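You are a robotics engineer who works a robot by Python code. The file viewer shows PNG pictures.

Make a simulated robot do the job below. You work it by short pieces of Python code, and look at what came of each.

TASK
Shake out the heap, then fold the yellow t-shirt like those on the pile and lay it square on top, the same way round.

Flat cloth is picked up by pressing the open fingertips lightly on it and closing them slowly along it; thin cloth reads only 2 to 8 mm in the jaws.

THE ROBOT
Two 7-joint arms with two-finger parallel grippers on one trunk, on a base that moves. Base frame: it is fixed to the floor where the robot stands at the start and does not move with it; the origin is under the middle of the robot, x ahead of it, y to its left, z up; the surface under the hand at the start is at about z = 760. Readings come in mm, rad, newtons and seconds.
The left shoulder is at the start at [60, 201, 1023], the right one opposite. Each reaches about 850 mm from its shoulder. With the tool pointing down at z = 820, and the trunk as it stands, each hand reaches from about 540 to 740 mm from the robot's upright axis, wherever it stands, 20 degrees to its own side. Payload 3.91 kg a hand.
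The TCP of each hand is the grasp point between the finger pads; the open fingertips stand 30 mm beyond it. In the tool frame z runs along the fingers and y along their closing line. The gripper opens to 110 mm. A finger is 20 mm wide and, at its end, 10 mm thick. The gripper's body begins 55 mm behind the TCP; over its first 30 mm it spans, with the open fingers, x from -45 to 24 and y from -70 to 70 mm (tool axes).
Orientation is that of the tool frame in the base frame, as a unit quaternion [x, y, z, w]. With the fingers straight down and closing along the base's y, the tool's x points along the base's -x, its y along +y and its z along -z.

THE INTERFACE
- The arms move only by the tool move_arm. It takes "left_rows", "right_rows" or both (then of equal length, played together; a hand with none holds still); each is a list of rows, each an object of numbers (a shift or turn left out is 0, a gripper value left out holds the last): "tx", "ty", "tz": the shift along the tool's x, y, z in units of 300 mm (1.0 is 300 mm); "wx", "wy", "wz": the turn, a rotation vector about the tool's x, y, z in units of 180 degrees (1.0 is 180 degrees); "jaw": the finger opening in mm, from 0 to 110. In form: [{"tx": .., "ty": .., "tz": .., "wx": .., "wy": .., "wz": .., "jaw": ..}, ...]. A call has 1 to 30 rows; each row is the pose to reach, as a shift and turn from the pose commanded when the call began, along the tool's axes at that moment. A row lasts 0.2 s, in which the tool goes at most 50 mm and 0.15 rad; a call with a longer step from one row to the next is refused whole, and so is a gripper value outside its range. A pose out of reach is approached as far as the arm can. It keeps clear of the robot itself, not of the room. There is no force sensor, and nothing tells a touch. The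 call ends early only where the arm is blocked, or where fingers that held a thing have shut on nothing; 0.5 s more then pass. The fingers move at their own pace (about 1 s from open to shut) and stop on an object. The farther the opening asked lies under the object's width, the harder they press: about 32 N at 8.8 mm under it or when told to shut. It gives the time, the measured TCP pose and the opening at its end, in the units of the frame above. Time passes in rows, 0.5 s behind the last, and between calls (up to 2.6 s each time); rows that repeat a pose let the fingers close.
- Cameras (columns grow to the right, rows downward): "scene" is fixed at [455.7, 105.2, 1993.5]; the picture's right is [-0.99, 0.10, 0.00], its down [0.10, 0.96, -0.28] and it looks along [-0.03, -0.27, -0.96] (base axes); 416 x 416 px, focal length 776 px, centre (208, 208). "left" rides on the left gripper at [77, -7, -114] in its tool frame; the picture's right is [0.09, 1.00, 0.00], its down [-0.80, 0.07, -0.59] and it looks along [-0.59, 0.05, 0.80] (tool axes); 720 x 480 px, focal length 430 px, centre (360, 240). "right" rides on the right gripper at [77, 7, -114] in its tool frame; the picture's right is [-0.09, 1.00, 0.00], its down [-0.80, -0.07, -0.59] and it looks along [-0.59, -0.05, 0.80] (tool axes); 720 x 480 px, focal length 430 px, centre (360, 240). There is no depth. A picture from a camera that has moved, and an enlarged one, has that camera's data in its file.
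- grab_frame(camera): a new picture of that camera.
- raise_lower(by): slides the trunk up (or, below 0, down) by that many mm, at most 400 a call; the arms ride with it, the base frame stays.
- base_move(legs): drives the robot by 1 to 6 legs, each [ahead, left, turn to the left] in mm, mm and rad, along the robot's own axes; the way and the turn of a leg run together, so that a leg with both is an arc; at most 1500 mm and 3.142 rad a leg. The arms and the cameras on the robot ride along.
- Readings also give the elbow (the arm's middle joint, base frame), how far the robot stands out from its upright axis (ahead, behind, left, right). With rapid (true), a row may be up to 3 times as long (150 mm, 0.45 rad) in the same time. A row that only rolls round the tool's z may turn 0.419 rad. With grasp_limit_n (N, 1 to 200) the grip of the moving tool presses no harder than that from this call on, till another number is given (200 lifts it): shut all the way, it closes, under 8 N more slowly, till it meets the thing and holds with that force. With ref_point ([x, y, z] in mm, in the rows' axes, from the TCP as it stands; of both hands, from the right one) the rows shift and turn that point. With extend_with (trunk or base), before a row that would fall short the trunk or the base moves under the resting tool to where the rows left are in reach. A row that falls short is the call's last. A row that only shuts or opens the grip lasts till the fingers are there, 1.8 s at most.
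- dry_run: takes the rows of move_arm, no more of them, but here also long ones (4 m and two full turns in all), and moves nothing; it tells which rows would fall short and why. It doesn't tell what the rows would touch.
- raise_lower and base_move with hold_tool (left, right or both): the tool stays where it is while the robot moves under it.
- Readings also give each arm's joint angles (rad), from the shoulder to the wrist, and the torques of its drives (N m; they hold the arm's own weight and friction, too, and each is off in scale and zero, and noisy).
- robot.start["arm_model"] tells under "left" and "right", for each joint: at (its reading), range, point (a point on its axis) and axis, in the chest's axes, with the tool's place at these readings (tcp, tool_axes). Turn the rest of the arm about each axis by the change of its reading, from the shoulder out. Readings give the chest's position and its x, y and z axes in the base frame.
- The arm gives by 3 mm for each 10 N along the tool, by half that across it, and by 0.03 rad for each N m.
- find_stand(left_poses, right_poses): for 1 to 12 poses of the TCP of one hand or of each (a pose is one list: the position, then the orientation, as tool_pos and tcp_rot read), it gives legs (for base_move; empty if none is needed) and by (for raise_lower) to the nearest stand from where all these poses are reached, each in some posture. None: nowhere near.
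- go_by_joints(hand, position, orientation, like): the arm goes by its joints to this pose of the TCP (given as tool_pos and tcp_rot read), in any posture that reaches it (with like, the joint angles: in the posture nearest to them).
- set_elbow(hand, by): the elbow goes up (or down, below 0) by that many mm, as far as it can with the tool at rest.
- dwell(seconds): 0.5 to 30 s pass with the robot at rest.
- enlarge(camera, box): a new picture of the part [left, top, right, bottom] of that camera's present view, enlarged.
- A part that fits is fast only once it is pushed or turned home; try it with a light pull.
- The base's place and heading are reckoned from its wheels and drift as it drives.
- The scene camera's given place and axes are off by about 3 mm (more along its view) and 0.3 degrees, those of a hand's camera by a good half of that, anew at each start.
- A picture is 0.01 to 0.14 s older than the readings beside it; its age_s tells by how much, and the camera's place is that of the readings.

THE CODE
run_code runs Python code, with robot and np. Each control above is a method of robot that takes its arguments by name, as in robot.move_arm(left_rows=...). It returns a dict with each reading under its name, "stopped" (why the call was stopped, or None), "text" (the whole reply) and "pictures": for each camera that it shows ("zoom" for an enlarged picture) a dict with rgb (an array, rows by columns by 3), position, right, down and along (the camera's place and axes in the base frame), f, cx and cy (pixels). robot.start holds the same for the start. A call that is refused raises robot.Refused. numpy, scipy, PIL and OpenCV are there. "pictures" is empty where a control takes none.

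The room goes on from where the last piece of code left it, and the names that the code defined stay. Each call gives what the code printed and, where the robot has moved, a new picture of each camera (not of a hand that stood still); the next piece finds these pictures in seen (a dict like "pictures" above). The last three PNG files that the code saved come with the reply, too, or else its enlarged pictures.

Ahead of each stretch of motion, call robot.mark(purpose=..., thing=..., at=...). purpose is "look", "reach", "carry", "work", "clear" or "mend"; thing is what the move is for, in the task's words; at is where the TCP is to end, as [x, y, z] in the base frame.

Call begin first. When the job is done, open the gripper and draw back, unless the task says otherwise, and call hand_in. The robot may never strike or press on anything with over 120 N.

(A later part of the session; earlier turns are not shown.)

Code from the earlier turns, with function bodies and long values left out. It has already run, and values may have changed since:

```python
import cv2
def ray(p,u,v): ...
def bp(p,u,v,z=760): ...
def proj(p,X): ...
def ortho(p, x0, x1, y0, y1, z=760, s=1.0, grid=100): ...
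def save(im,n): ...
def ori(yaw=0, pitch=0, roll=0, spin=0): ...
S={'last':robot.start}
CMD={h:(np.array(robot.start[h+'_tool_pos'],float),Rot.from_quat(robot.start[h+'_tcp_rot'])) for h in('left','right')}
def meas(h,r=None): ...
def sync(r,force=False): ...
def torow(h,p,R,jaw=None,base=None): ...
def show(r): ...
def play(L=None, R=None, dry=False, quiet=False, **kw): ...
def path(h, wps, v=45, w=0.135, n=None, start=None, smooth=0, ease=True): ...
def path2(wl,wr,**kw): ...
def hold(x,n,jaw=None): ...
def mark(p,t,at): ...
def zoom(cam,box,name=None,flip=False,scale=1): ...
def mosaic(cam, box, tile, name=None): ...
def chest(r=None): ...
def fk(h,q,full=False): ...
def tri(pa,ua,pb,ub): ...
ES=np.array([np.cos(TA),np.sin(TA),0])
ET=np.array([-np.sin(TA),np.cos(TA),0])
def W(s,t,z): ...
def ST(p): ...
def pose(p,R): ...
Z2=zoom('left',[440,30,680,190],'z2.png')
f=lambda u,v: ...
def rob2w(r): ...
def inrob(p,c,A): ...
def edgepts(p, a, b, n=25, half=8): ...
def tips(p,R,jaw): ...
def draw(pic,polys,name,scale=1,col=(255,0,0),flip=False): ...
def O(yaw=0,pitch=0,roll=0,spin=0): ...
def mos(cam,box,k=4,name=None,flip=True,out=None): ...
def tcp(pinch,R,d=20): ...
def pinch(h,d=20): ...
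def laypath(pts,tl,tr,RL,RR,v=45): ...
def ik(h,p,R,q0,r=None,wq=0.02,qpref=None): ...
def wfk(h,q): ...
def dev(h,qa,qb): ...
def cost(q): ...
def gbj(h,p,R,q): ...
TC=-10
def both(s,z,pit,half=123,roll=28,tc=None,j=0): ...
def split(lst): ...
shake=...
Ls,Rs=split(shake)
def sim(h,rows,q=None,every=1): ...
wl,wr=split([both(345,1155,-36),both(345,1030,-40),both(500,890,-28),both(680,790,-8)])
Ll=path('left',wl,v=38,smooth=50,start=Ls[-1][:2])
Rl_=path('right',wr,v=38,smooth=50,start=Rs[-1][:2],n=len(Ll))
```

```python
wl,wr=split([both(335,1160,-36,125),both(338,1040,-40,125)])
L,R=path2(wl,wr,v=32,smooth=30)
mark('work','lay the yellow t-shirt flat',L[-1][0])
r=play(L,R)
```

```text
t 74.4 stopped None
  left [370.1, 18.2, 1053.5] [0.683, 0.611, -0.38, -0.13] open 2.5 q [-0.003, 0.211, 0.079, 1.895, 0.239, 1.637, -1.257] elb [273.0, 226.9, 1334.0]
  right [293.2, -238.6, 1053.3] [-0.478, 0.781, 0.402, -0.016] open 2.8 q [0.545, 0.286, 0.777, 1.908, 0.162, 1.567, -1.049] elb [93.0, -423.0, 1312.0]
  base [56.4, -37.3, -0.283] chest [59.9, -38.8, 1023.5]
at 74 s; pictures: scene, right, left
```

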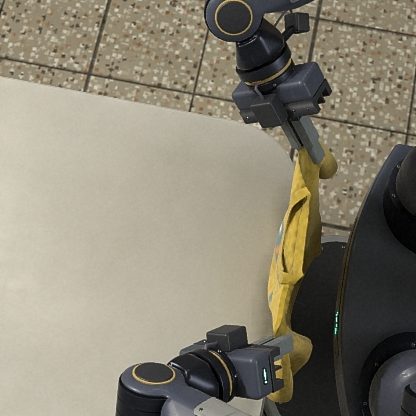

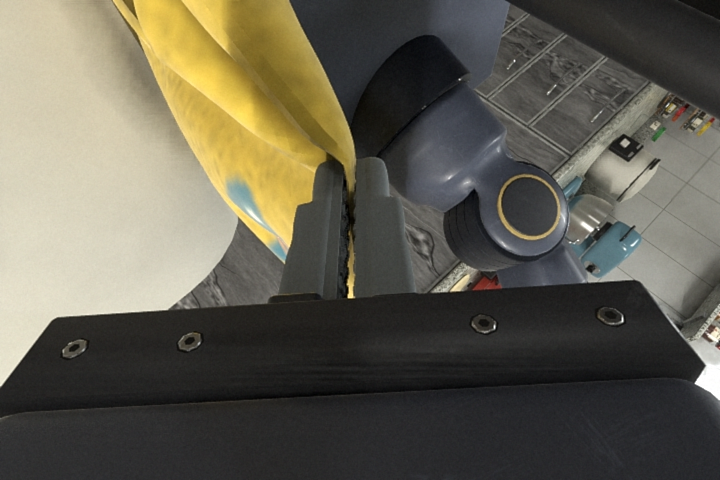

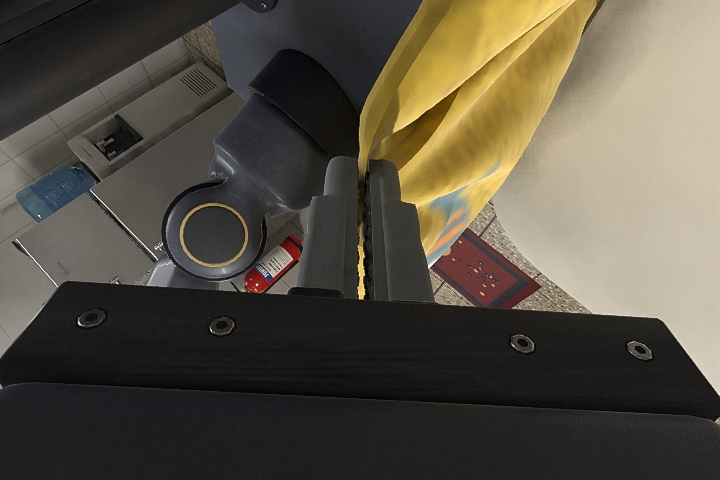

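```python
wl,wr=split([both(385,900,-38,125),both(510,825,-28,125),both(675,795,-12,125)])
L,R=path2(wl,wr,v=32,smooth=50)
d=play(L,R,dry=True)
if 'every row' in d['text']:
    mark('work','lay the yellow t-shirt flat',L[-1][0])
    r=play(L,R)
```

```text
every row is in reach
t 79.8 stopped None
  left [685.6, -76.9, 812.2] [0.76, 0.596, -0.254, 0.06] open 2.5 q [0.094, 1.189, 0.056, 0.864, 0.08, 1.29, -1.592] elb [492.0, 118.0, 1132.0]
  right [608.6, -333.1, 812.3] [-0.557, 0.789, 0.226, 0.132] open 3.0 q [0.265, 1.236, 0.529, 0.892, -0.37, 1.288, -1.367] elb [322.0, -447.0, 1099.0]
  base [56.4, -37.4, -0.283] chest [61.6, -39.3, 1023.2]
at 80 s; pictures: scene, right, left
```

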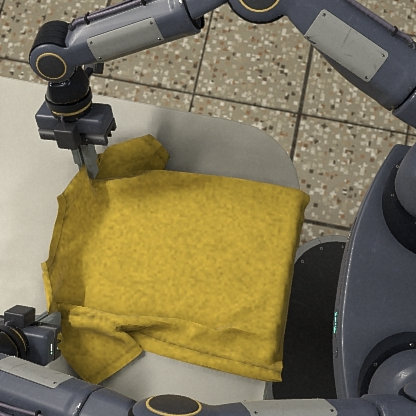

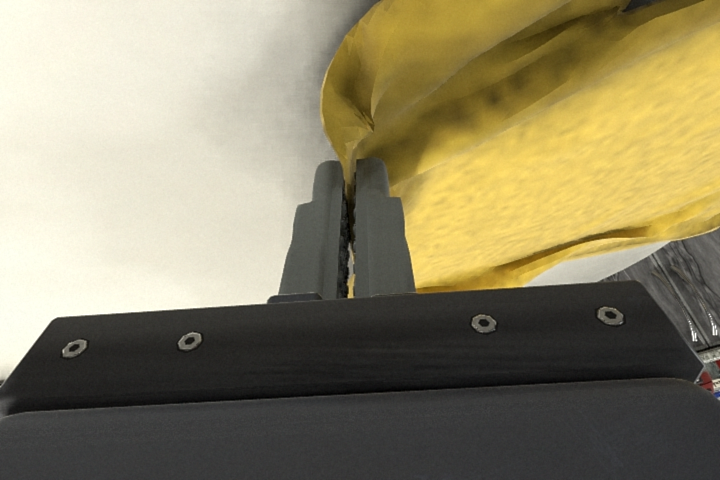

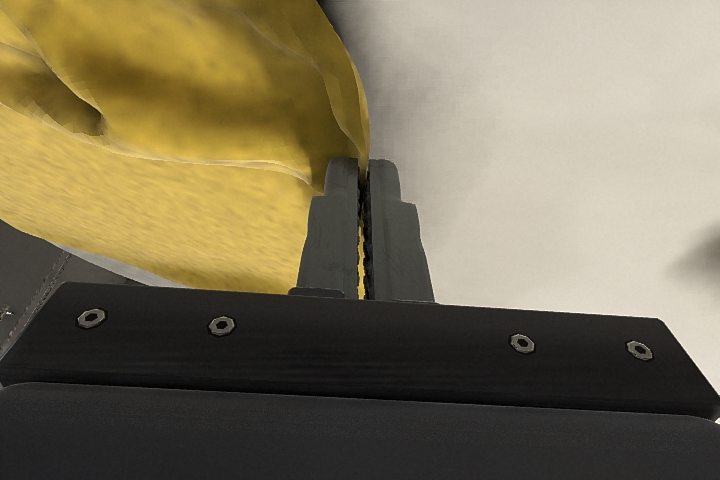

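```python
def tframe(p):
    q=dict(p); M=np.array([ES,ET,[0,0,1]])
    for k in('position','right','down','along'): q[k]=M@np.array(p[k])
    return q
def top(name='t.png',z=765,s=1.7,box=(250,850,-330,290),p=None,polys=None):
    p=p or mos('scene',[0,0,416,416],4,None)
    im=ortho(tframe(p),*box,z=z,s=s,grid=50)
    for q in polys or []:
        q=np.array([ST(x) for x in q]); cv2.polylines(im,[np.round(np.c_[(box[3]-q[:,1])*s,(box[1]-q[:,0])*s]).astype('i4')],True,(255,0,0),1)
    save(im,name); return p
s11=top()
```

```text
at 81 s; pictures: t.png
```

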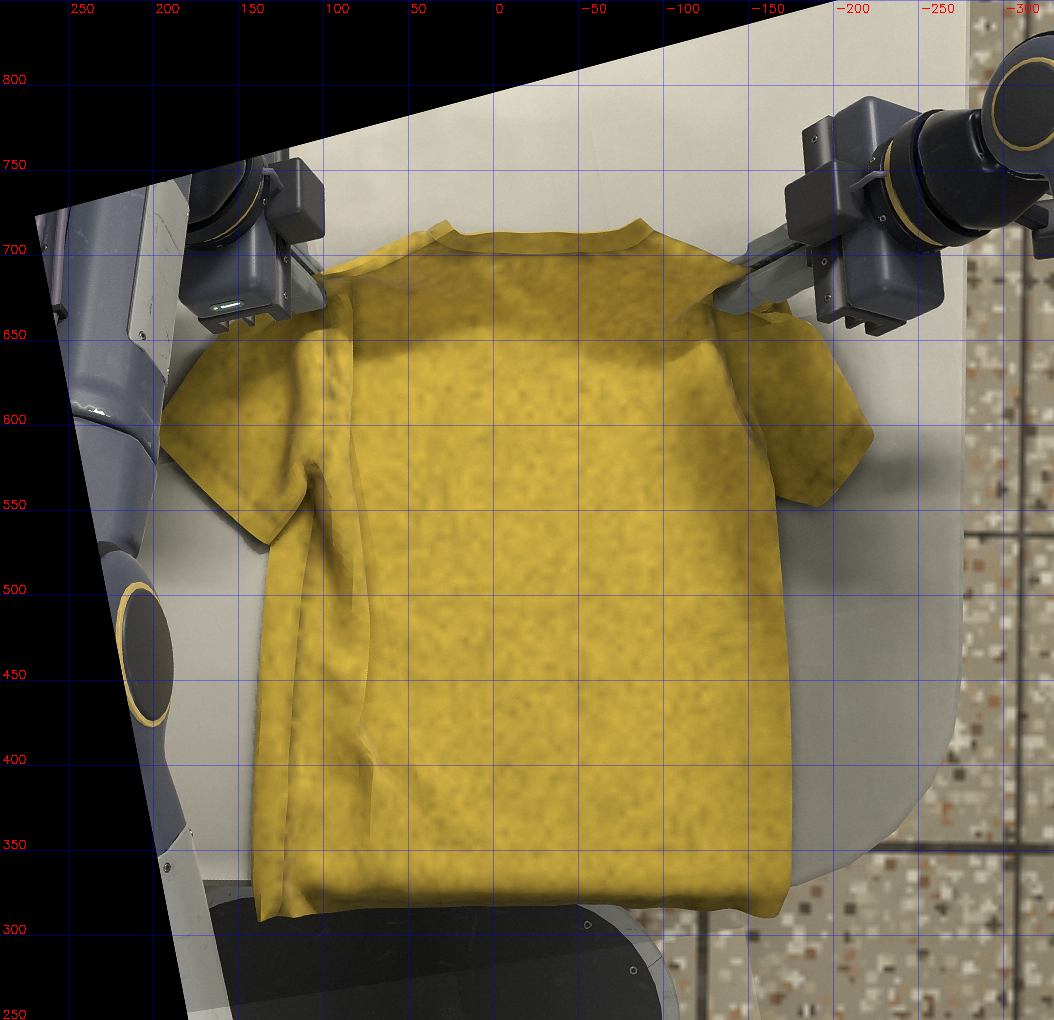

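```python
wl,wr=split([both(700,783,-8,126)])
L,R=path2(wl,wr,v=20)
d=play(L,R,dry=True)
if 'every row' in d['text']:
    mark('work','lay the yellow t-shirt flat',L[-1][0])
    r=play(L,R)
s12=top()
```

```text
every row is in reach
t 81.6 stopped None
  left [708.4, -82.8, 800.5] [0.767, 0.591, -0.234, 0.09] open 2.5 q [0.101, 1.243, 0.063, 0.78, 0.073, 1.255, -1.627] elb [497.0, 113.0, 1115.0]
  right [630.6, -341.4, 800.3] [-0.565, 0.785, 0.201, 0.154] open 3.0 q [0.255, 1.286, 0.529, 0.803, -0.386, 1.26, -1.421] elb [330.0, -442.0, 1084.0]
  base [56.4, -37.4, -0.283] chest [61.7, -39.4, 1023.2]
at 82 s; pictures: scene, right, left, t.png
```

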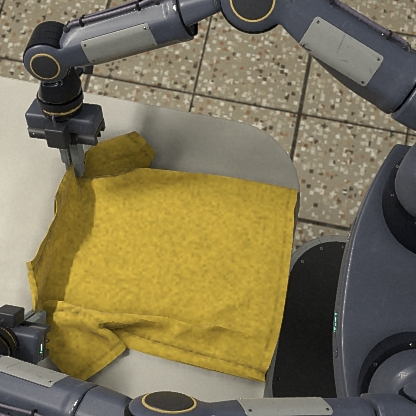

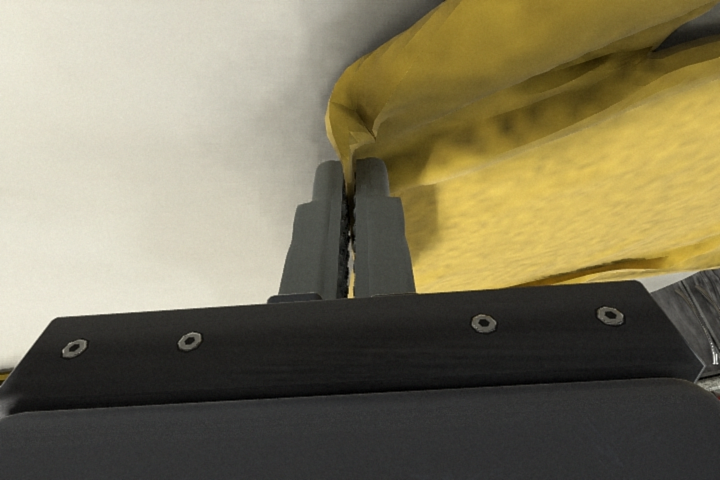

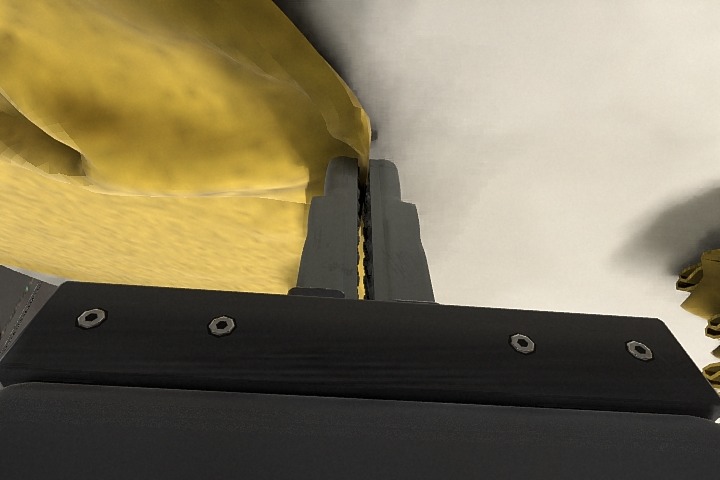

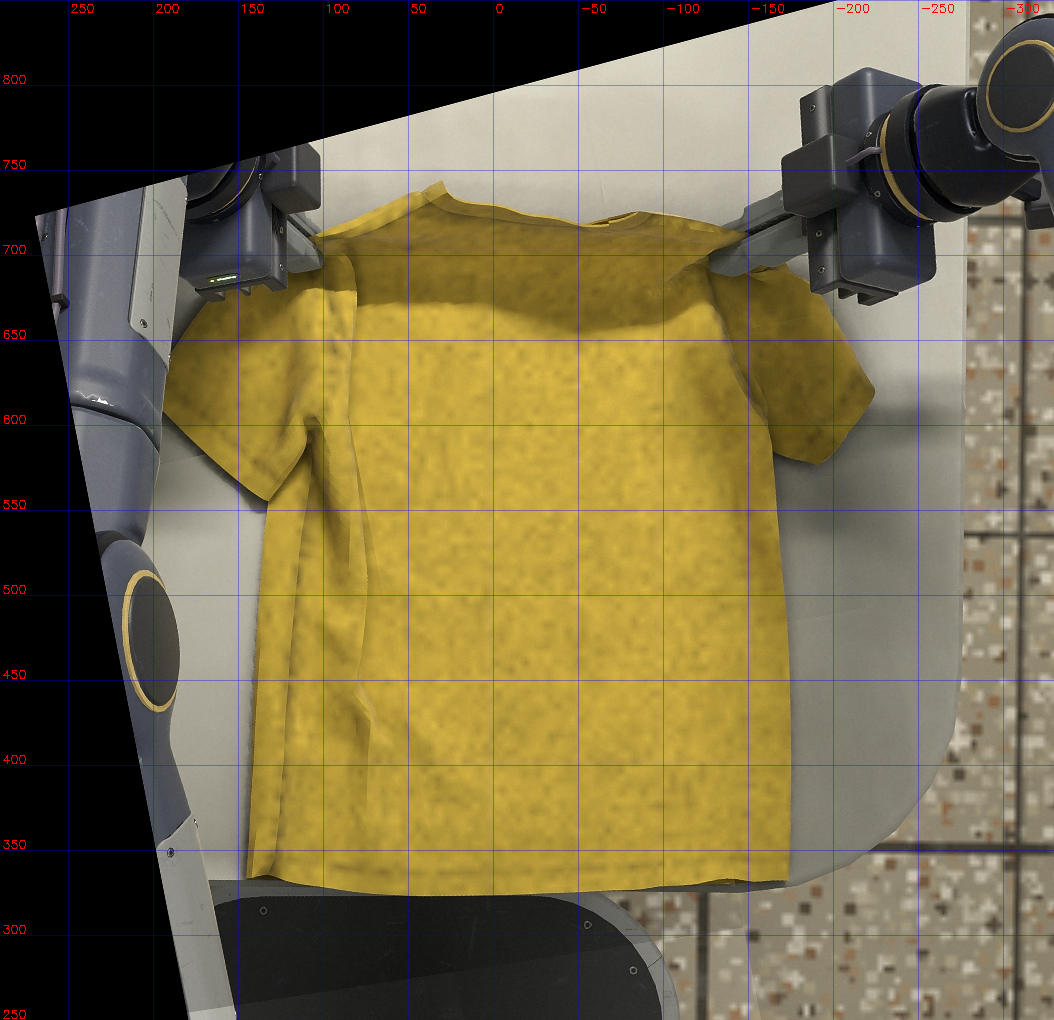

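```python
a=both(700,783,-8,126,j=30); b=both(728,792,0,130,j=44)
RLh=O(-45,15); RRh=O(45,15)
L=[a[0]]+path('left',[b[0],(W(700,215,900),O(-70,20),44)],v=30,smooth=20,start=a[0][:2],n=8)
R=[a[1]]+path('right',[b[1],(W(680,-235,900),O(60,20),44)],v=30,smooth=20,start=a[1][:2],n=8)
d=play(L,R,dry=True)
if 'every row' in d['text']:
    mark('clear','the yellow t-shirt',L[-1][0])
    r=play(L,R)
s13=top()
```

```text
every row is in reach
t 84.5 stopped None
  left [732.2, 4.2, 900.3] [0.675, 0.717, -0.12, 0.126] open 44.5 q [0.077, 0.887, -0.086, 1.063, 0.072, 1.075, -1.403] elb [449.0, 153.0, 1218.0]
  right [583.9, -421.0, 899.8] [-0.364, 0.915, 0.065, 0.162] open 44.0 q [0.335, 0.824, 0.419, 1.269, -0.417, 0.946, -0.922] elb [241.0, -463.0, 1212.0]
  base [56.4, -37.4, -0.283] chest [61.3, -39.3, 1024.0]
at 84 s; pictures: scene, right, left, t.png
```

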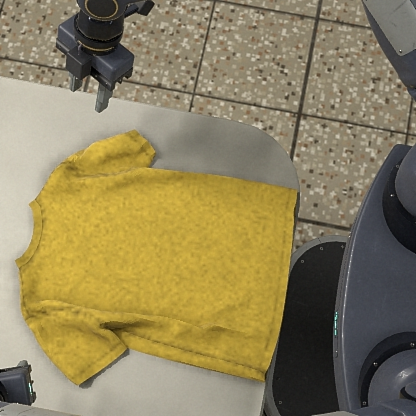

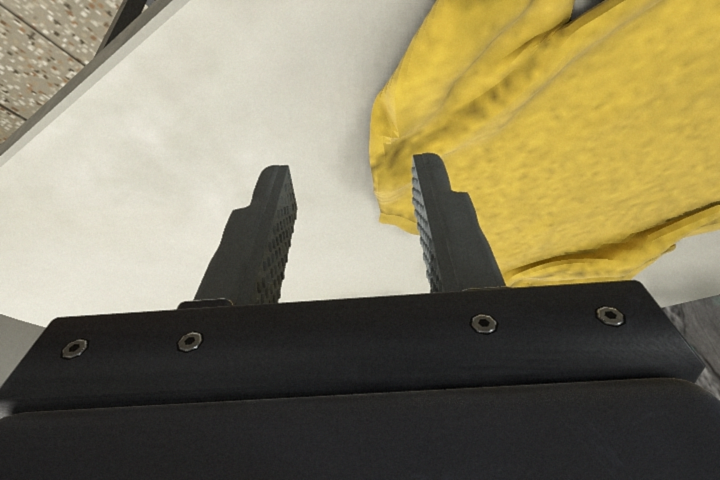

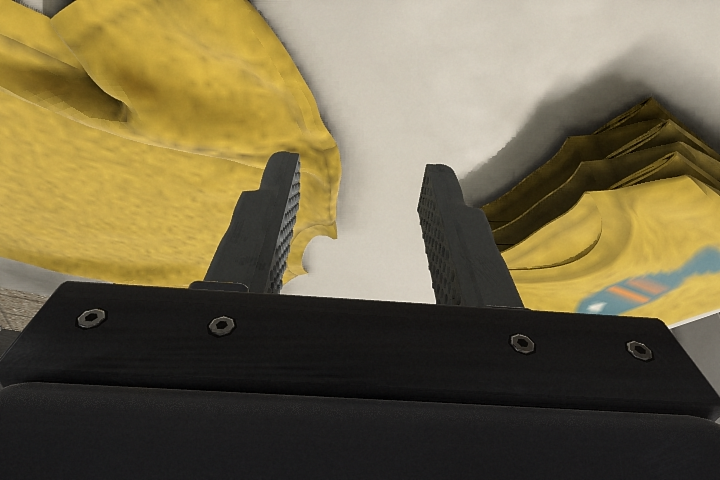

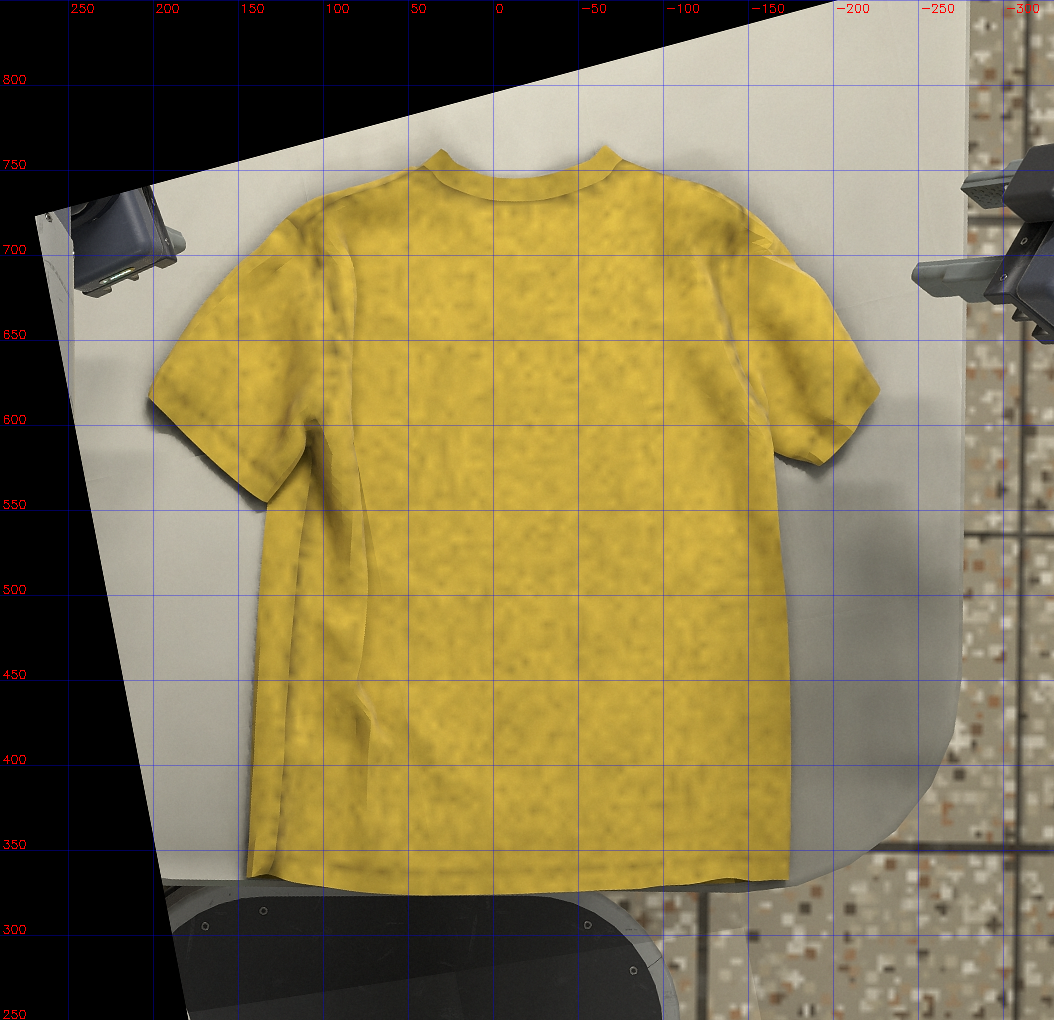

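```python
l13=mos('left',[460,80,720,330],4,'a.png')
s13b=mos('scene',[0,110,312,400],6,None)
top('b.png',box=(520,780,-260,230),s=2.4,p=s13b)
top('c.png',box=(300,420,-210,180),s=3,p=s13b)
```

```text
at 84 s; pictures: a.png, b.png, c.png
```

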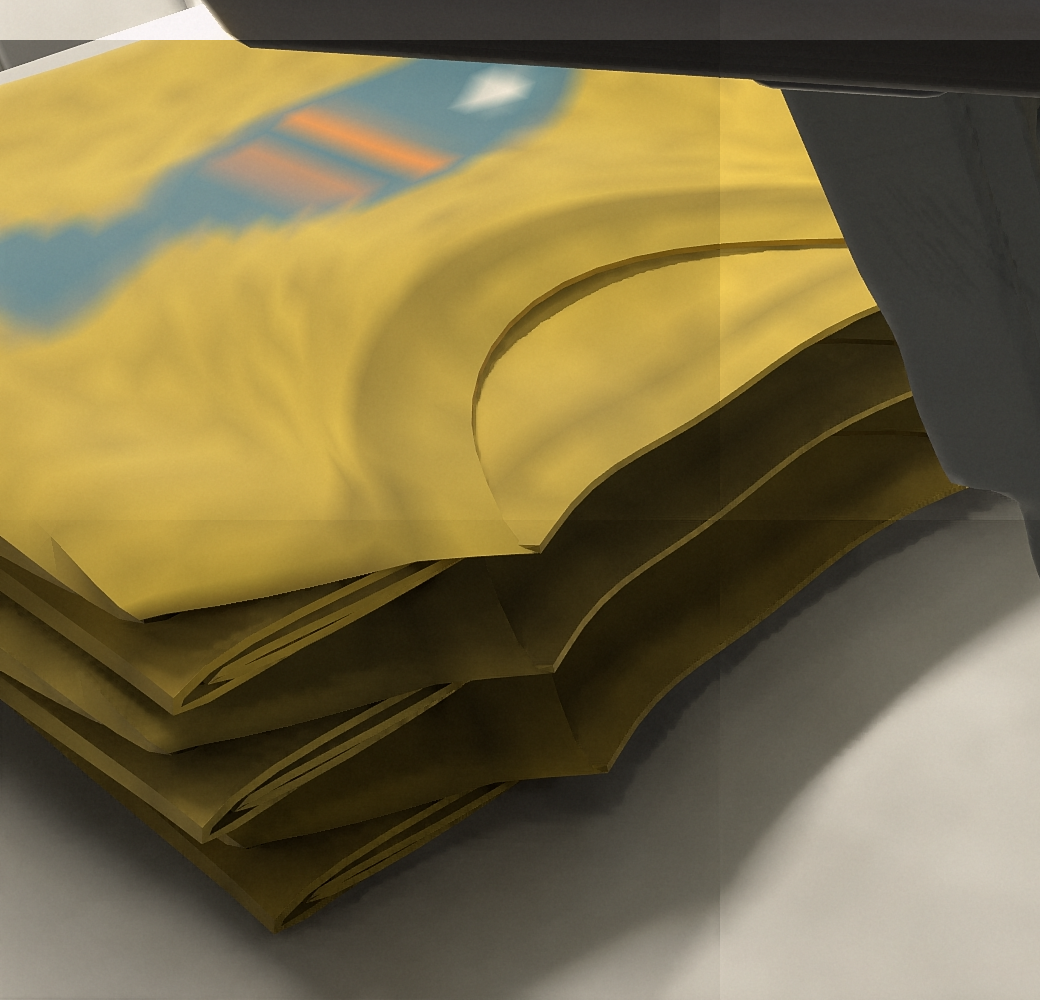

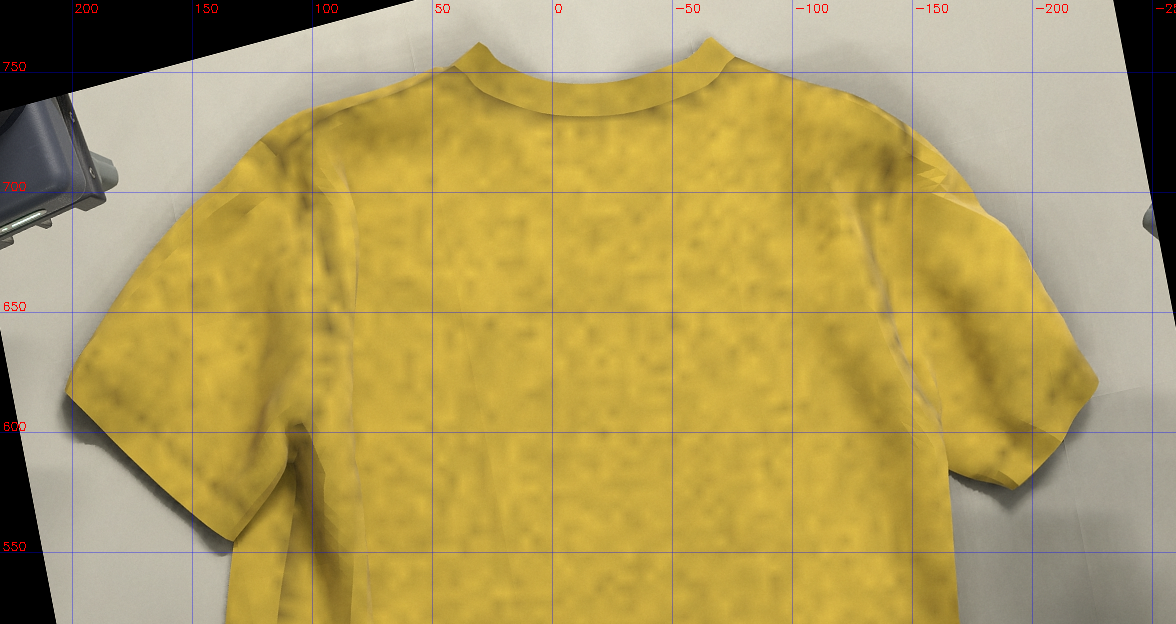

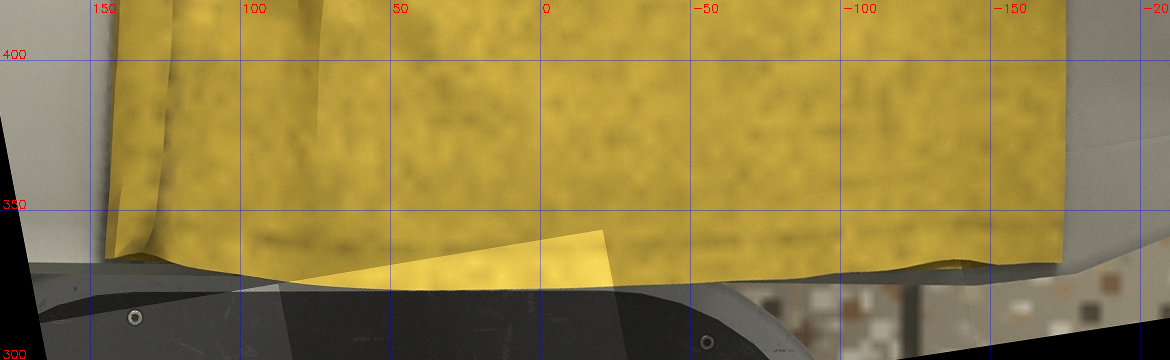

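```python
for k,a,b in[('neckL',(538,552),(523,148)),('shL',(143,621),(604,198)),('eye',(495,90),(224,374)),('hemL',(176,713),(612,167)),('hemL3',(276,932),(596,87)),('neckL3',(607,770),(510,64))]:
    X,e=tri(l13,a,Z2,b); print(k,ST(X),e)
def segd(a,b,c,d):
    u=np.linspace(0,1,15)[:,None]; return np.linalg.norm((a+(b-a)*u)[:,None]-(c+(d-c)*u)[None],axis=2).min()
def links(h,q,r=None):
    c,A=chest(r); t,Rt,pts,_=fk(h,q,True); cam=t+Rt@np.array([85,0,-114]); b=t+Rt@np.array([0,0,-70])
    P=[A@x+c for x in(pts[1],pts[3],pts[5],b,cam)]
    return [(P[0],P[1]),(P[1],P[2]),(P[2],P[3]),(P[3],P[4])]
def sim2(L,R,every=3,r=None,ql=None,qr=None):
    ql=np.array(S['last']['left_joint angles'] if ql is None else ql); qr=np.array(S['last']['right_joint angles'] if qr is None else qr)
    for i,(a,b) in enumerate(zip(L,R)):
        ol=ik('left',a[0],a[1],ql,r); orr=ik('right',b[0],b[1],qr,r); ql=ol[0]; qr=orr[0]
        D=np.array([[segd(*x,*y) for y in links('right',qr,r)] for x in links('left',ql,r)])
        if i%every==0 or i==len(L)-1: print(i,ql,ol[1],qr,orr[1],'gap',D.min().round(),np.unravel_index(D.argmin(),D.shape))
    return ql,qr
def tip(s,t,z,R,j=None): return (tcp(W(s,t,z),R,30),R,j)
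hl=tip(356,-169,830,O(0,0,6),36); hr=tip(662,-197,830,O(30,0,6),36)
L,R=path2([(W(560,60,930),O(-30,8),36),hl],[hr],smooth=80)
e=sim2(L,R)
sim2([tip(356,-169,763,O(0,0,6)),tip(356,-105,820,O(0,0,-10)),tip(356,-42,772,O(0,0,-25))],[tip(662,-197,763,O(30,0,6)),tip(662,-105,845,O(0,0,-10)),tip(662,-14,772,O(-30,0,-25))],1,ql=e[0],qr=e[1])
d=play(L,R,dry=True)
```

```text
neckL [853.7 192.5 812.7] 1.7
shL [882.7 230.  817.2] 2.2
eye [975.8  92.6 819.4] 2.2
hemL [877.5 233.6 805.8] 1.6
hemL3 [875.1 236.  763.8] 1.8
neckL3 [850.4 195.  770.5] 2.0
0 [ 0.02  0.84 -0.12  1.16  0.06  1.01 -1.31] 0.0 [ 0.32  0.83  0.4   1.26 -0.42  0.95 -0.89] 0.0 gap 403.0 (np.int64(0), np.int64(0))
3 [-0.36  0.69 -0.32  1.54  0.01  0.81 -0.7 ] 0.0 [ 0.25  0.85  0.34  1.25 -0.44  0.98 -0.73] 0.0 gap 376.0 (np.int64(2), np.int64(2))
6 [-0.78  0.71 -0.5   1.73 -0.01  0.77 -0.1 ] 0.0 [ 0.18  0.87  0.28  1.23 -0.45  1.02 -0.57] 0.0 gap 299.0 (np.int64(2), np.int64(2))
9 [-1.1   0.85 -0.54  1.79  0.09  0.77  0.36] 0.0 [ 0.12  0.91  0.22  1.2  -0.45  1.07 -0.42] 0.0 gap 232.0 (np.int64(1), np.int64(1))
12 [-1.34  1.04 -0.5   1.68  0.23  0.88  0.76] 0.0 [ 0.07  0.95  0.18  1.16 -0.44  1.13 -0.29] 0.0 gap 128.0 (np.int64(1), np.int64(0))
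13 [-1.37  1.08 -0.49  1.65  0.25  0.9   0.82] 0.0 [ 0.07  0.96  0.17  1.15 -0.44  1.14 -0.27] 0.0 gap 110.0 (np.int64(1), np.int64(0))
0 [-1.32  1.22 -0.44  1.65  0.29  0.75  0.81] 0.0 [ 0.1   1.07  0.15  1.15 -0.46  1.02 -0.27] 0.0 gap 113.0 (np.int64(1), np.int64(0))
1 [-1.1   0.82 -0.34  2.05  0.31  0.45  0.55] 0.0 [-0.32  1.06 -0.06  1.08 -0.49  1.2   0.52] 0.0 gap 164.0 (np.int64(1), np.int64(0))
2 [-0.95  0.93 -0.56  2.31  1.69  0.52 -1.1 ] 0.1 [-0.42  1.76 -0.07  0.04 -0.49  1.85  0.97] 1.2 gap 145.0 (np.int64(2), np.int64(0))
every row is in reach
at 84 s; pictures: scene
```

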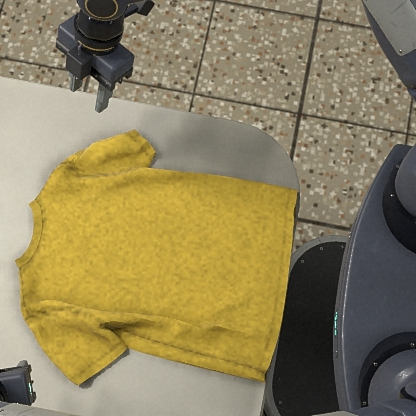

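```python
hl=tip(662,-197,835,O(25,22,5),36); hr=tip(356,-169,835,O(0,-12,5),36)
L,R=path2([hl],[hr])
e=sim2(L,R)
Lf=[tip(662,-197,763,O(25,22,5)),tip(662,-160,825,O(12,18,0)),tip(662,-105,845,O(0,15,-8)),tip(662,-50,825,O(-12,12,-16)),tip(662,-14,772,O(-25,10,-25))]
Rf=[tip(356,-169,763,O(0,-12,5)),tip(356,-145,805,O(0,-12,0)),tip(356,-105,820,O(0,-12,-8)),tip(356,-65,805,O(0,-12,-16)),tip(356,-42,772,O(0,-12,-25))]
sim2(Lf,Rf,1,ql=e[0],qr=e[1])
d=play(L+Lf,R+Rf,dry=True)
```

```text
0 [ 0.03  0.88 -0.11  1.12  0.08  1.01 -1.31] 0.0 [ 0.32  0.8   0.4   1.32 -0.42  0.93 -0.86] 0.0 gap 403.0 (np.int64(0), np.int64(0))
3 [-0.29  0.87 -0.29  1.33  0.11  0.71 -0.77] 0.0 [ 0.23  0.65  0.28  1.61 -0.43  0.84 -0.51] 0.0 gap 356.0 (np.int64(2), np.int64(2))
6 [-0.66  1.02 -0.55  1.34  0.16  0.62 -0.16] 0.0 [ 0.12  0.55  0.19  1.85 -0.43  0.8  -0.16] 0.0 gap 255.0 (np.int64(3), np.int64(2))
9 [-0.92  1.28 -0.75  1.13  0.23  0.8   0.45] 0.0 [ 0.02  0.48  0.12  2.05 -0.42  0.78  0.16] 0.0 gap 132.0 (np.int64(3), np.int64(2))
12 [-0.93  1.58 -0.87  0.57  0.26  1.24  1.05] 0.0 [-0.08  0.43  0.07  2.23 -0.38  0.75  0.47] 0.0 gap 63.0 (np.int64(1), np.int64(1))
13 [-0.89  1.64 -0.88  0.41  0.26  1.35  1.15] 0.0 [-0.09  0.43  0.07  2.26 -0.37  0.74  0.51] 0.0 gap 62.0 (np.int64(1), np.int64(1))
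0 [-0.86  1.76 -0.87  0.39  0.27  1.25  1.19] 0.0 [-0.09  0.67 -0.04  2.26 -0.47  0.49  0.56] 0.0 gap 67.0 (np.int64(1), np.int64(1))
1 [-0.93  1.42 -0.74  0.9   0.27  0.96  0.76] 0.0 [-0.27  0.59 -0.01  2.24 -0.44  0.67  0.7 ] 0.0 gap 89.0 (np.int64(1), np.int64(1))
2 [-0.78  1.16 -0.55  1.18  0.28  0.76  0.31] 0.0 [-0.49  0.66 -0.    2.14 -0.44  0.82  0.9 ] 0.0 gap 126.0 (np.int64(1), np.int64(1))
3 [-0.49  1.07 -0.33  1.25  0.32  0.75 -0.14] 0.0 [-0.65  0.84 -0.01  2.   -0.44  0.92  1.04] 0.0 gap 160.0 (np.int64(1), np.int64(1))
4 [-0.22  1.17 -0.16  1.11  0.34  0.91 -0.54] 0.0 [-0.76  1.05 -0.03  1.86 -0.45  1.    1.13] 0.0 gap 174.0 (np.int64(0), np.int64(1))
every row is in reach
at 84 s; pictures: scene
```

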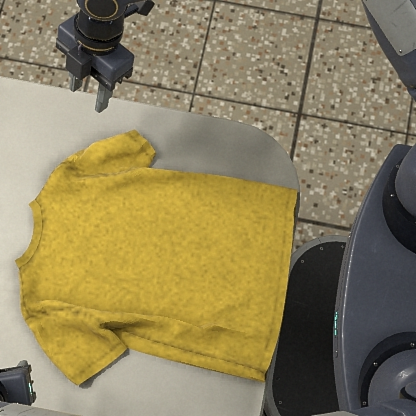

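```python
def ikw(h,x,q0,r=None):  # keeps joint 3 near q0[2]
    return ik(h,x[0],x[1],q0,r,wq=np.array([.001,.001,.1,.001,.001,.001,.001]))
Lf=[tip(354,-169,835,O(0,0,3)),tip(354,-169,763,O(0,0,3)),tip(354,-145,805,O(0,0,-4)),tip(354,-105,820,O(0,-4,-10)),tip(354,-42,772,O(0,-8,-20))]
Rf=[tip(662,-197,835,O(30,0,5)),tip(662,-197,763,O(30,0,5)),tip(662,-160,825,O(15,5,0)),tip(662,-105,845,O(0,10,-4)),tip(662,-14,772,O(-25,15,-8))]
for q3r in(0.2,0.45,0.7,0.95):
  for q3l in(-0.45,0.0):
    out=[]
    for a,b in zip(Lf,Rf):
        ol=ikw('left',a,[-1.2,1.1,q3l,1.65,0.2,0.8,0.8]); orr=ikw('right',b,[0.1,1.1,q3r,1.15,-.5,1.1,-0.2])
        D=np.array([[segd(*x,*y) for y in links('right',orr[0])] for x in links('left',ol[0])])
        out.append((int(D.min()),tuple(int(v) for v in np.unravel_index(D.argmin(),D.shape)),float(ol[1]),float(orr[1])))
        if len(out)==2: eb=(ol[3],orr[3])
    print(q3r,q3l,out,eb)
```

```text
0.2 -0.45 [(117, (1, 0), 0.0, 0.0), (124, (1, 0), 0.0, 0.0), (164, (1, 0), 0.0, 0.0), (189, (2, 3), 0.0, 0.0), (189, (1, 1), 0.0, 0.0)] (array([ 207.1,  -60.4, 1245. ]), array([ 425.3, -306.7, 1164. ]))
0.2 0.0 [(123, (1, 0), 0.0, 0.0), (141, (1, 0), 0.0, 0.0), (171, (3, 0), 0.0, 0.0), (190, (2, 3), 0.0, 0.0), (190, (1, 1), 0.0, 0.0)] (array([ 298.7,   -3.7, 1248.2]), array([ 425.3, -306.7, 1164. ]))
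0.45 -0.45 [(129, (3, 0), 0.0, 0.0), (134, (1, 0), 0.0, 0.0), (173, (3, 0), 0.0, 0.0), (190, (2, 3), 0.0, 0.0), (196, (2, 3), 0.0, 0.0)] (array([ 207.1,  -60.4, 1245. ]), array([ 424.4, -338.9, 1140.2]))
0.45 0.0 [(131, (3, 0), 0.0, 0.0), (147, (1, 0), 0.0, 0.0), (171, (3, 0), 0.0, 0.0), (191, (2, 3), 0.0, 0.0), (197, (2, 3), 0.0, 0.0)] (array([ 298.7,   -3.7, 1248.2]), array([ 424.4, -338.9, 1140.2]))
0.7 -0.45 [(127, (3, 0), 0.0, 0.0), (144, (1, 0), 0.0, 0.0), (173, (3, 0), 0.0, 0.0), (189, (2, 3), 0.0, 0.0), (196, (2, 3), 0.0, 0.0)] (array([ 207.1,  -60.4, 1245. ]), array([ 423.1, -366.2, 1108. ]))
0.7 0.0 [(130, (3, 0), 0.0, 0.0), (151, (1, 0), 0.0, 0.0), (171, (3, 0), 0.0, 0.0), (190, (2, 3), 0.0, 0.0), (197, (2, 3), 0.0, 0.0)] (array([ 298.7,   -3.7, 1248.2]), array([ 423.1, -366.2, 1108. ]))
0.95 -0.45 [(126, (3, 0), 0.0, 0.0), (150, (1, 0), 0.0, 0.0), (171, (3, 0), 0.0, 0.0), (189, (2, 3), 0.0, 0.0), (196, (2, 3), 0.0, 0.0)] (array([ 207.1,  -60.4, 1245. ]), array([ 421.2, -386.2, 1067.2]))
0.95 0.0 [(128, (3, 0), 0.0, 0.0), (152, (1, 0), 0.0, 0.0), (170, (3, 0), 0.0, 0.0), (190, (2, 3), 0.0, 0.0), (197, (2, 3), 0.0, 0.0)] (array([ 298.7,   -3.7, 1248.2]), array([ 421.2, -386.2, 1067.2]))
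at 84 s; pictures: none, as the robot has not moved
```

```python
for p0,p1,p2 in((-20,-12,-5),(-28,-16,-8)):
    Lf=[tip(354,-169,820,O(0,p0,3)),tip(354,-169,763,O(0,p0,3)),tip(354,-145,805,O(0,(p0+p1)/2,-4)),tip(354,-105,820,O(0,p1,-10)),tip(354,-42,772,O(0,p2,-20))]
    Rf=[tip(662,-197,820,O(30,0,5)),tip(662,-197,763,O(30,0,5)),tip(662,-160,825,O(15,0,2)),tip(662,-105,845,O(0,3,0)),tip(662,-14,772,O(-25,8,-4))]
    for q3r,q3l in((0.2,-0.45),(0.45,-0.2)):
        out=[]
        for a,b in zip(Lf,Rf):
            ol=ikw('left',a,[-1.2,1.1,q3l,1.65,0.2,0.8,0.8]); orr=ikw('right',b,[0.1,1.1,q3r,1.15,-.5,1.1,-0.2])
            D=np.array([[segd(*x,*y) for y in links('right',orr[0])] for x in links('left',ol[0])])
            out.append((int(D.min()),tuple(int(v) for v in np.unravel_index(D.argmin(),D.shape)),float(ol[1]),float(orr[1])))
        print(p0,q3r,q3l,out)
```

```text
-20 0.2 -0.45 [(154, (1, 1), 0.0, 0.0), (156, (1, 0), 0.0, 0.0), (179, (1, 0), 0.0, 0.0), (178, (2, 3), 0.0, 0.0), (206, (2, 3), 0.0, 0.0)]
-20 0.45 -0.2 [(155, (3, 0), 0.0, 0.0), (169, (1, 1), 0.0, 0.0), (180, (3, 0), 0.0, 0.0), (177, (2, 3), 0.0, 0.0), (204, (2, 3), 0.0, 0.0)]
-28 0.2 -0.45 [(148, (1, 1), 0.0, 0.0), (159, (1, 1), 0.0, 0.0), (162, (1, 3), 0.0, 0.0), (164, (2, 3), 0.0, 0.0), (200, (2, 3), 0.0, 0.0)]
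-28 0.45 -0.2 [(149, (1, 1), 0.0, 0.0), (159, (1, 1), 0.0, 0.0), (161, (1, 3), 0.0, 0.0), (164, (2, 3), 0.0, 0.0), (197, (2, 3), 0.0, 0.0)]
at 84 s; pictures: none, as the robot has not moved
```

```python
hl=tip(354,-169,812,O(0,-18,3),36); hr=tip(662,-197,812,O(30,0,5),36)
L,R=path2([(W(430,20,890),O(-22,-5),36),hl],[hr],smooth=90)
e=sim2(L,R)
d=play(L,R,dry=True)
if 'every row' in d['text']:
    mark('reach','the yellow t-shirt, right side',hl[0])
    r=play(L,R)
```

```text
0 [ 0.02  0.84 -0.12  1.18  0.06  1.01 -1.32] 0.0 [ 0.32  0.83  0.4   1.26 -0.42  0.95 -0.89] 0.0 gap 403.0 (np.int64(0), np.int64(0))
3 [-0.34  0.68 -0.32  1.63 -0.01  0.8  -0.77] 0.0 [ 0.25  0.85  0.33  1.26 -0.44  0.96 -0.72] 0.0 gap 392.0 (np.int64(2), np.int64(2))
6 [-0.75  0.68 -0.48  1.87 -0.02  0.78 -0.18] 0.0 [ 0.18  0.88  0.27  1.24 -0.46  0.99 -0.56] 0.0 gap 339.0 (np.int64(2), np.int64(2))
9 [-1.    0.84 -0.46  1.84  0.14  0.89  0.26] 0.0 [ 0.12  0.92  0.21  1.21 -0.46  1.03 -0.41] 0.0 gap 250.0 (np.int64(1), np.int64(1))
12 [-1.1   1.09 -0.37  1.57  0.33  1.05  0.59] 0.0 [ 0.07  0.97  0.16  1.17 -0.45  1.09 -0.28] 0.0 gap 165.0 (np.int64(1), np.int64(1))
13 [-1.11  1.13 -0.36  1.52  0.36  1.08  0.64] 0.0 [ 0.06  0.98  0.15  1.17 -0.45  1.1  -0.26] 0.0 gap 154.0 (np.int64(1), np.int64(0))
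every row is in reach
t 88.3 stopped None
  left [299.5, -267.6, 840.9] [0.148, 0.976, 0.049, -0.152] open 36.5 q [-1.101, 1.124, -0.354, 1.529, 0.349, 1.075, 0.644] elb [247.0, -98.0, 1253.0]
  right [578.2, -382.0, 841.4] [-0.117, 0.992, 0.043, -0.006] open 36.0 q [0.054, 0.979, 0.145, 1.166, -0.447, 1.1, -0.257] elb [306.0, -403.1, 1195.0]
  base [56.4, -37.4, -0.283] chest [60.5, -40.1, 1022.8]
at 88 s; pictures: scene, right, left
```

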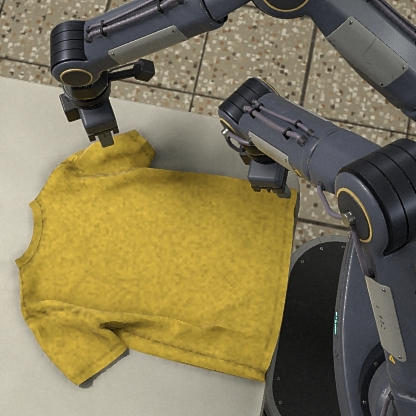

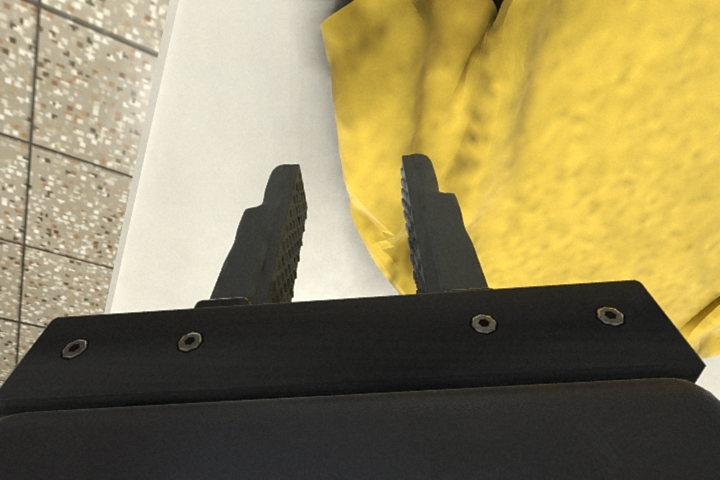

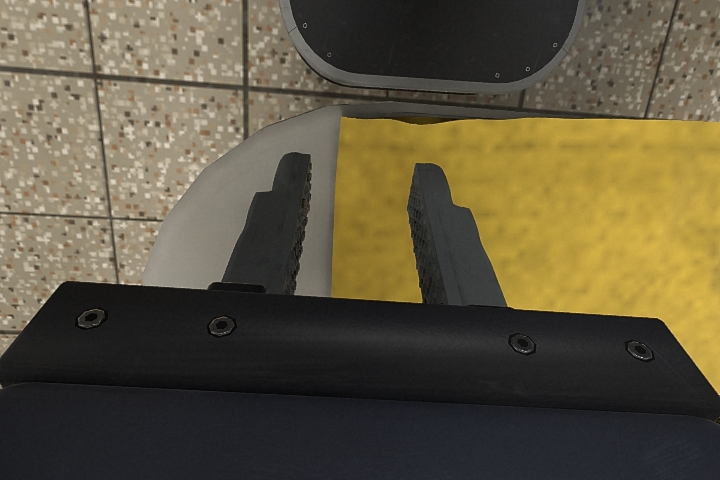

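```python
P14=dict(seen)
gl=tip(354,-169,763,O(0,-18,3),36); gr=tip(662,-197,763,O(30,0,5),36)
top('a.png',z=765,s=5,box=(300,420,-240,-90),p=P14['left'],polys=tips(*gl))
top('b.png',z=767,s=4,box=(570,760,-280,-110),p=P14['right'],polys=tips(*gr))
```

```text
at 88 s; pictures: a.png, b.png
```

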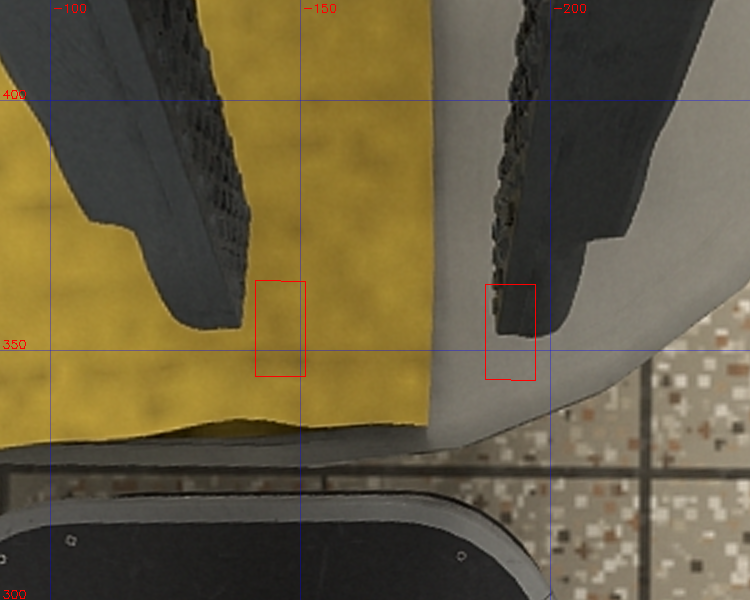

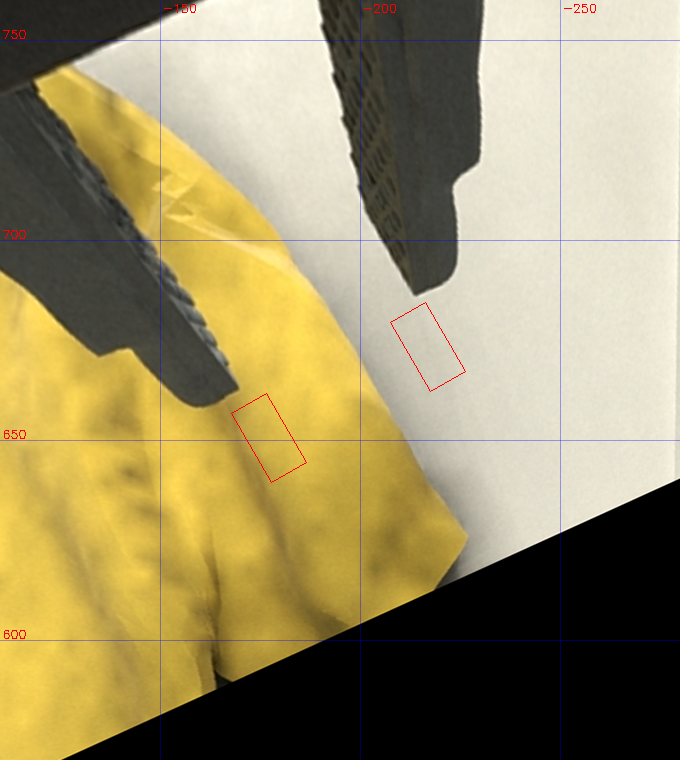

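```python
gl=tip(355,-169,763,O(0,-18,3),36); gr=tip(663,-197,761.5,O(30,0,5),36)
def closing(x,js=(30,24,18,12,0)): return [(x[0]+np.array([0,0,.02*(i+1)]),x[1],j) for i,j in enumerate(js)]
L,R=path2([gl],[gr],v=22)
L+=closing(gl); R+=closing(gr)
r=play(L,R)
def defl():
    for h in('left','right'): print(h,'off',(ST(meas(h)[0])-ST(CMD[h][0])).round(1),'tipz',round((meas(h)[0]+meas(h)[1].apply([0,0,30]))[2],1))
defl()
```

```text
t 96.2 stopped None
  left [300.3, -267.7, 793.3] [0.148, 0.976, 0.05, -0.152] open 3.0 q [-1.063, 1.225, -0.33, 1.517, 0.363, 0.986, 0.62] elb [259.0, -118.0, 1226.0]
  right [579.3, -382.1, 793.3] [-0.118, 0.992, 0.043, -0.003] open 3.8 q [0.077, 1.063, 0.126, 1.162, -0.461, 1.007, -0.26] elb [320.0, -406.0, 1170.0]
  base [56.4, -37.4, -0.283] chest [60.0, -39.7, 1022.8]
left off [0.3 0.5 1.7] tipz 764.8
right off [ 0.4 -0.2  1.8] tipz 763.4
at 96 s; pictures: scene, right, left
```

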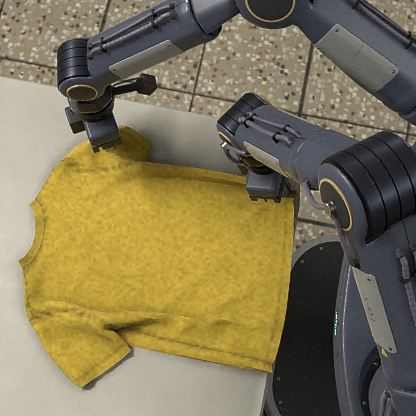

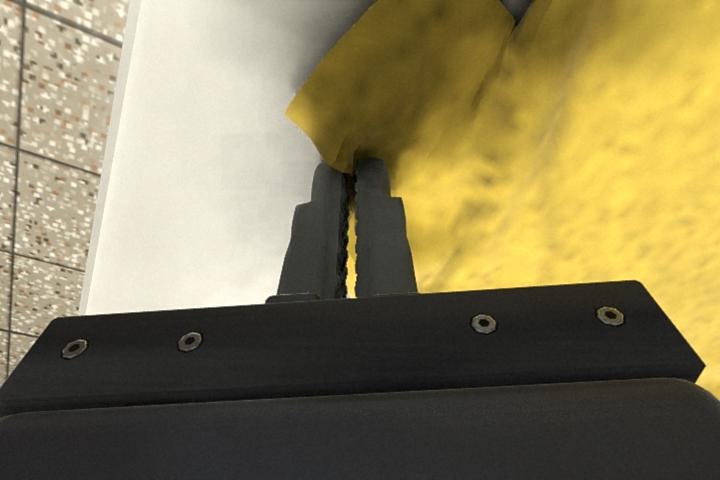

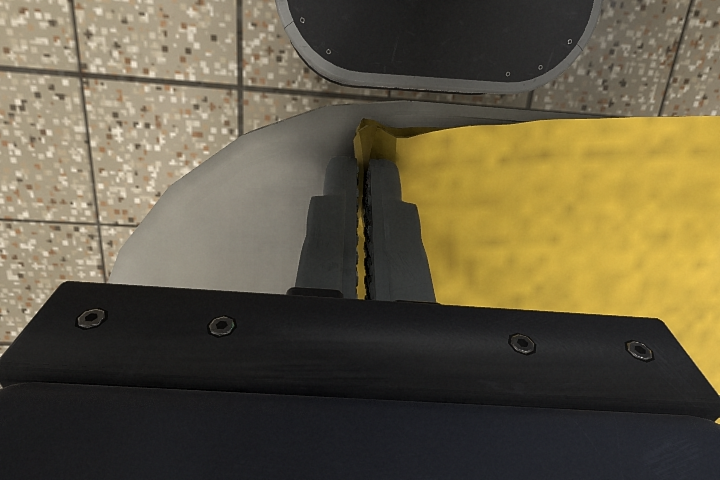

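```python
s15=top()
```

```text
at 96 s; pictures: t.png
```

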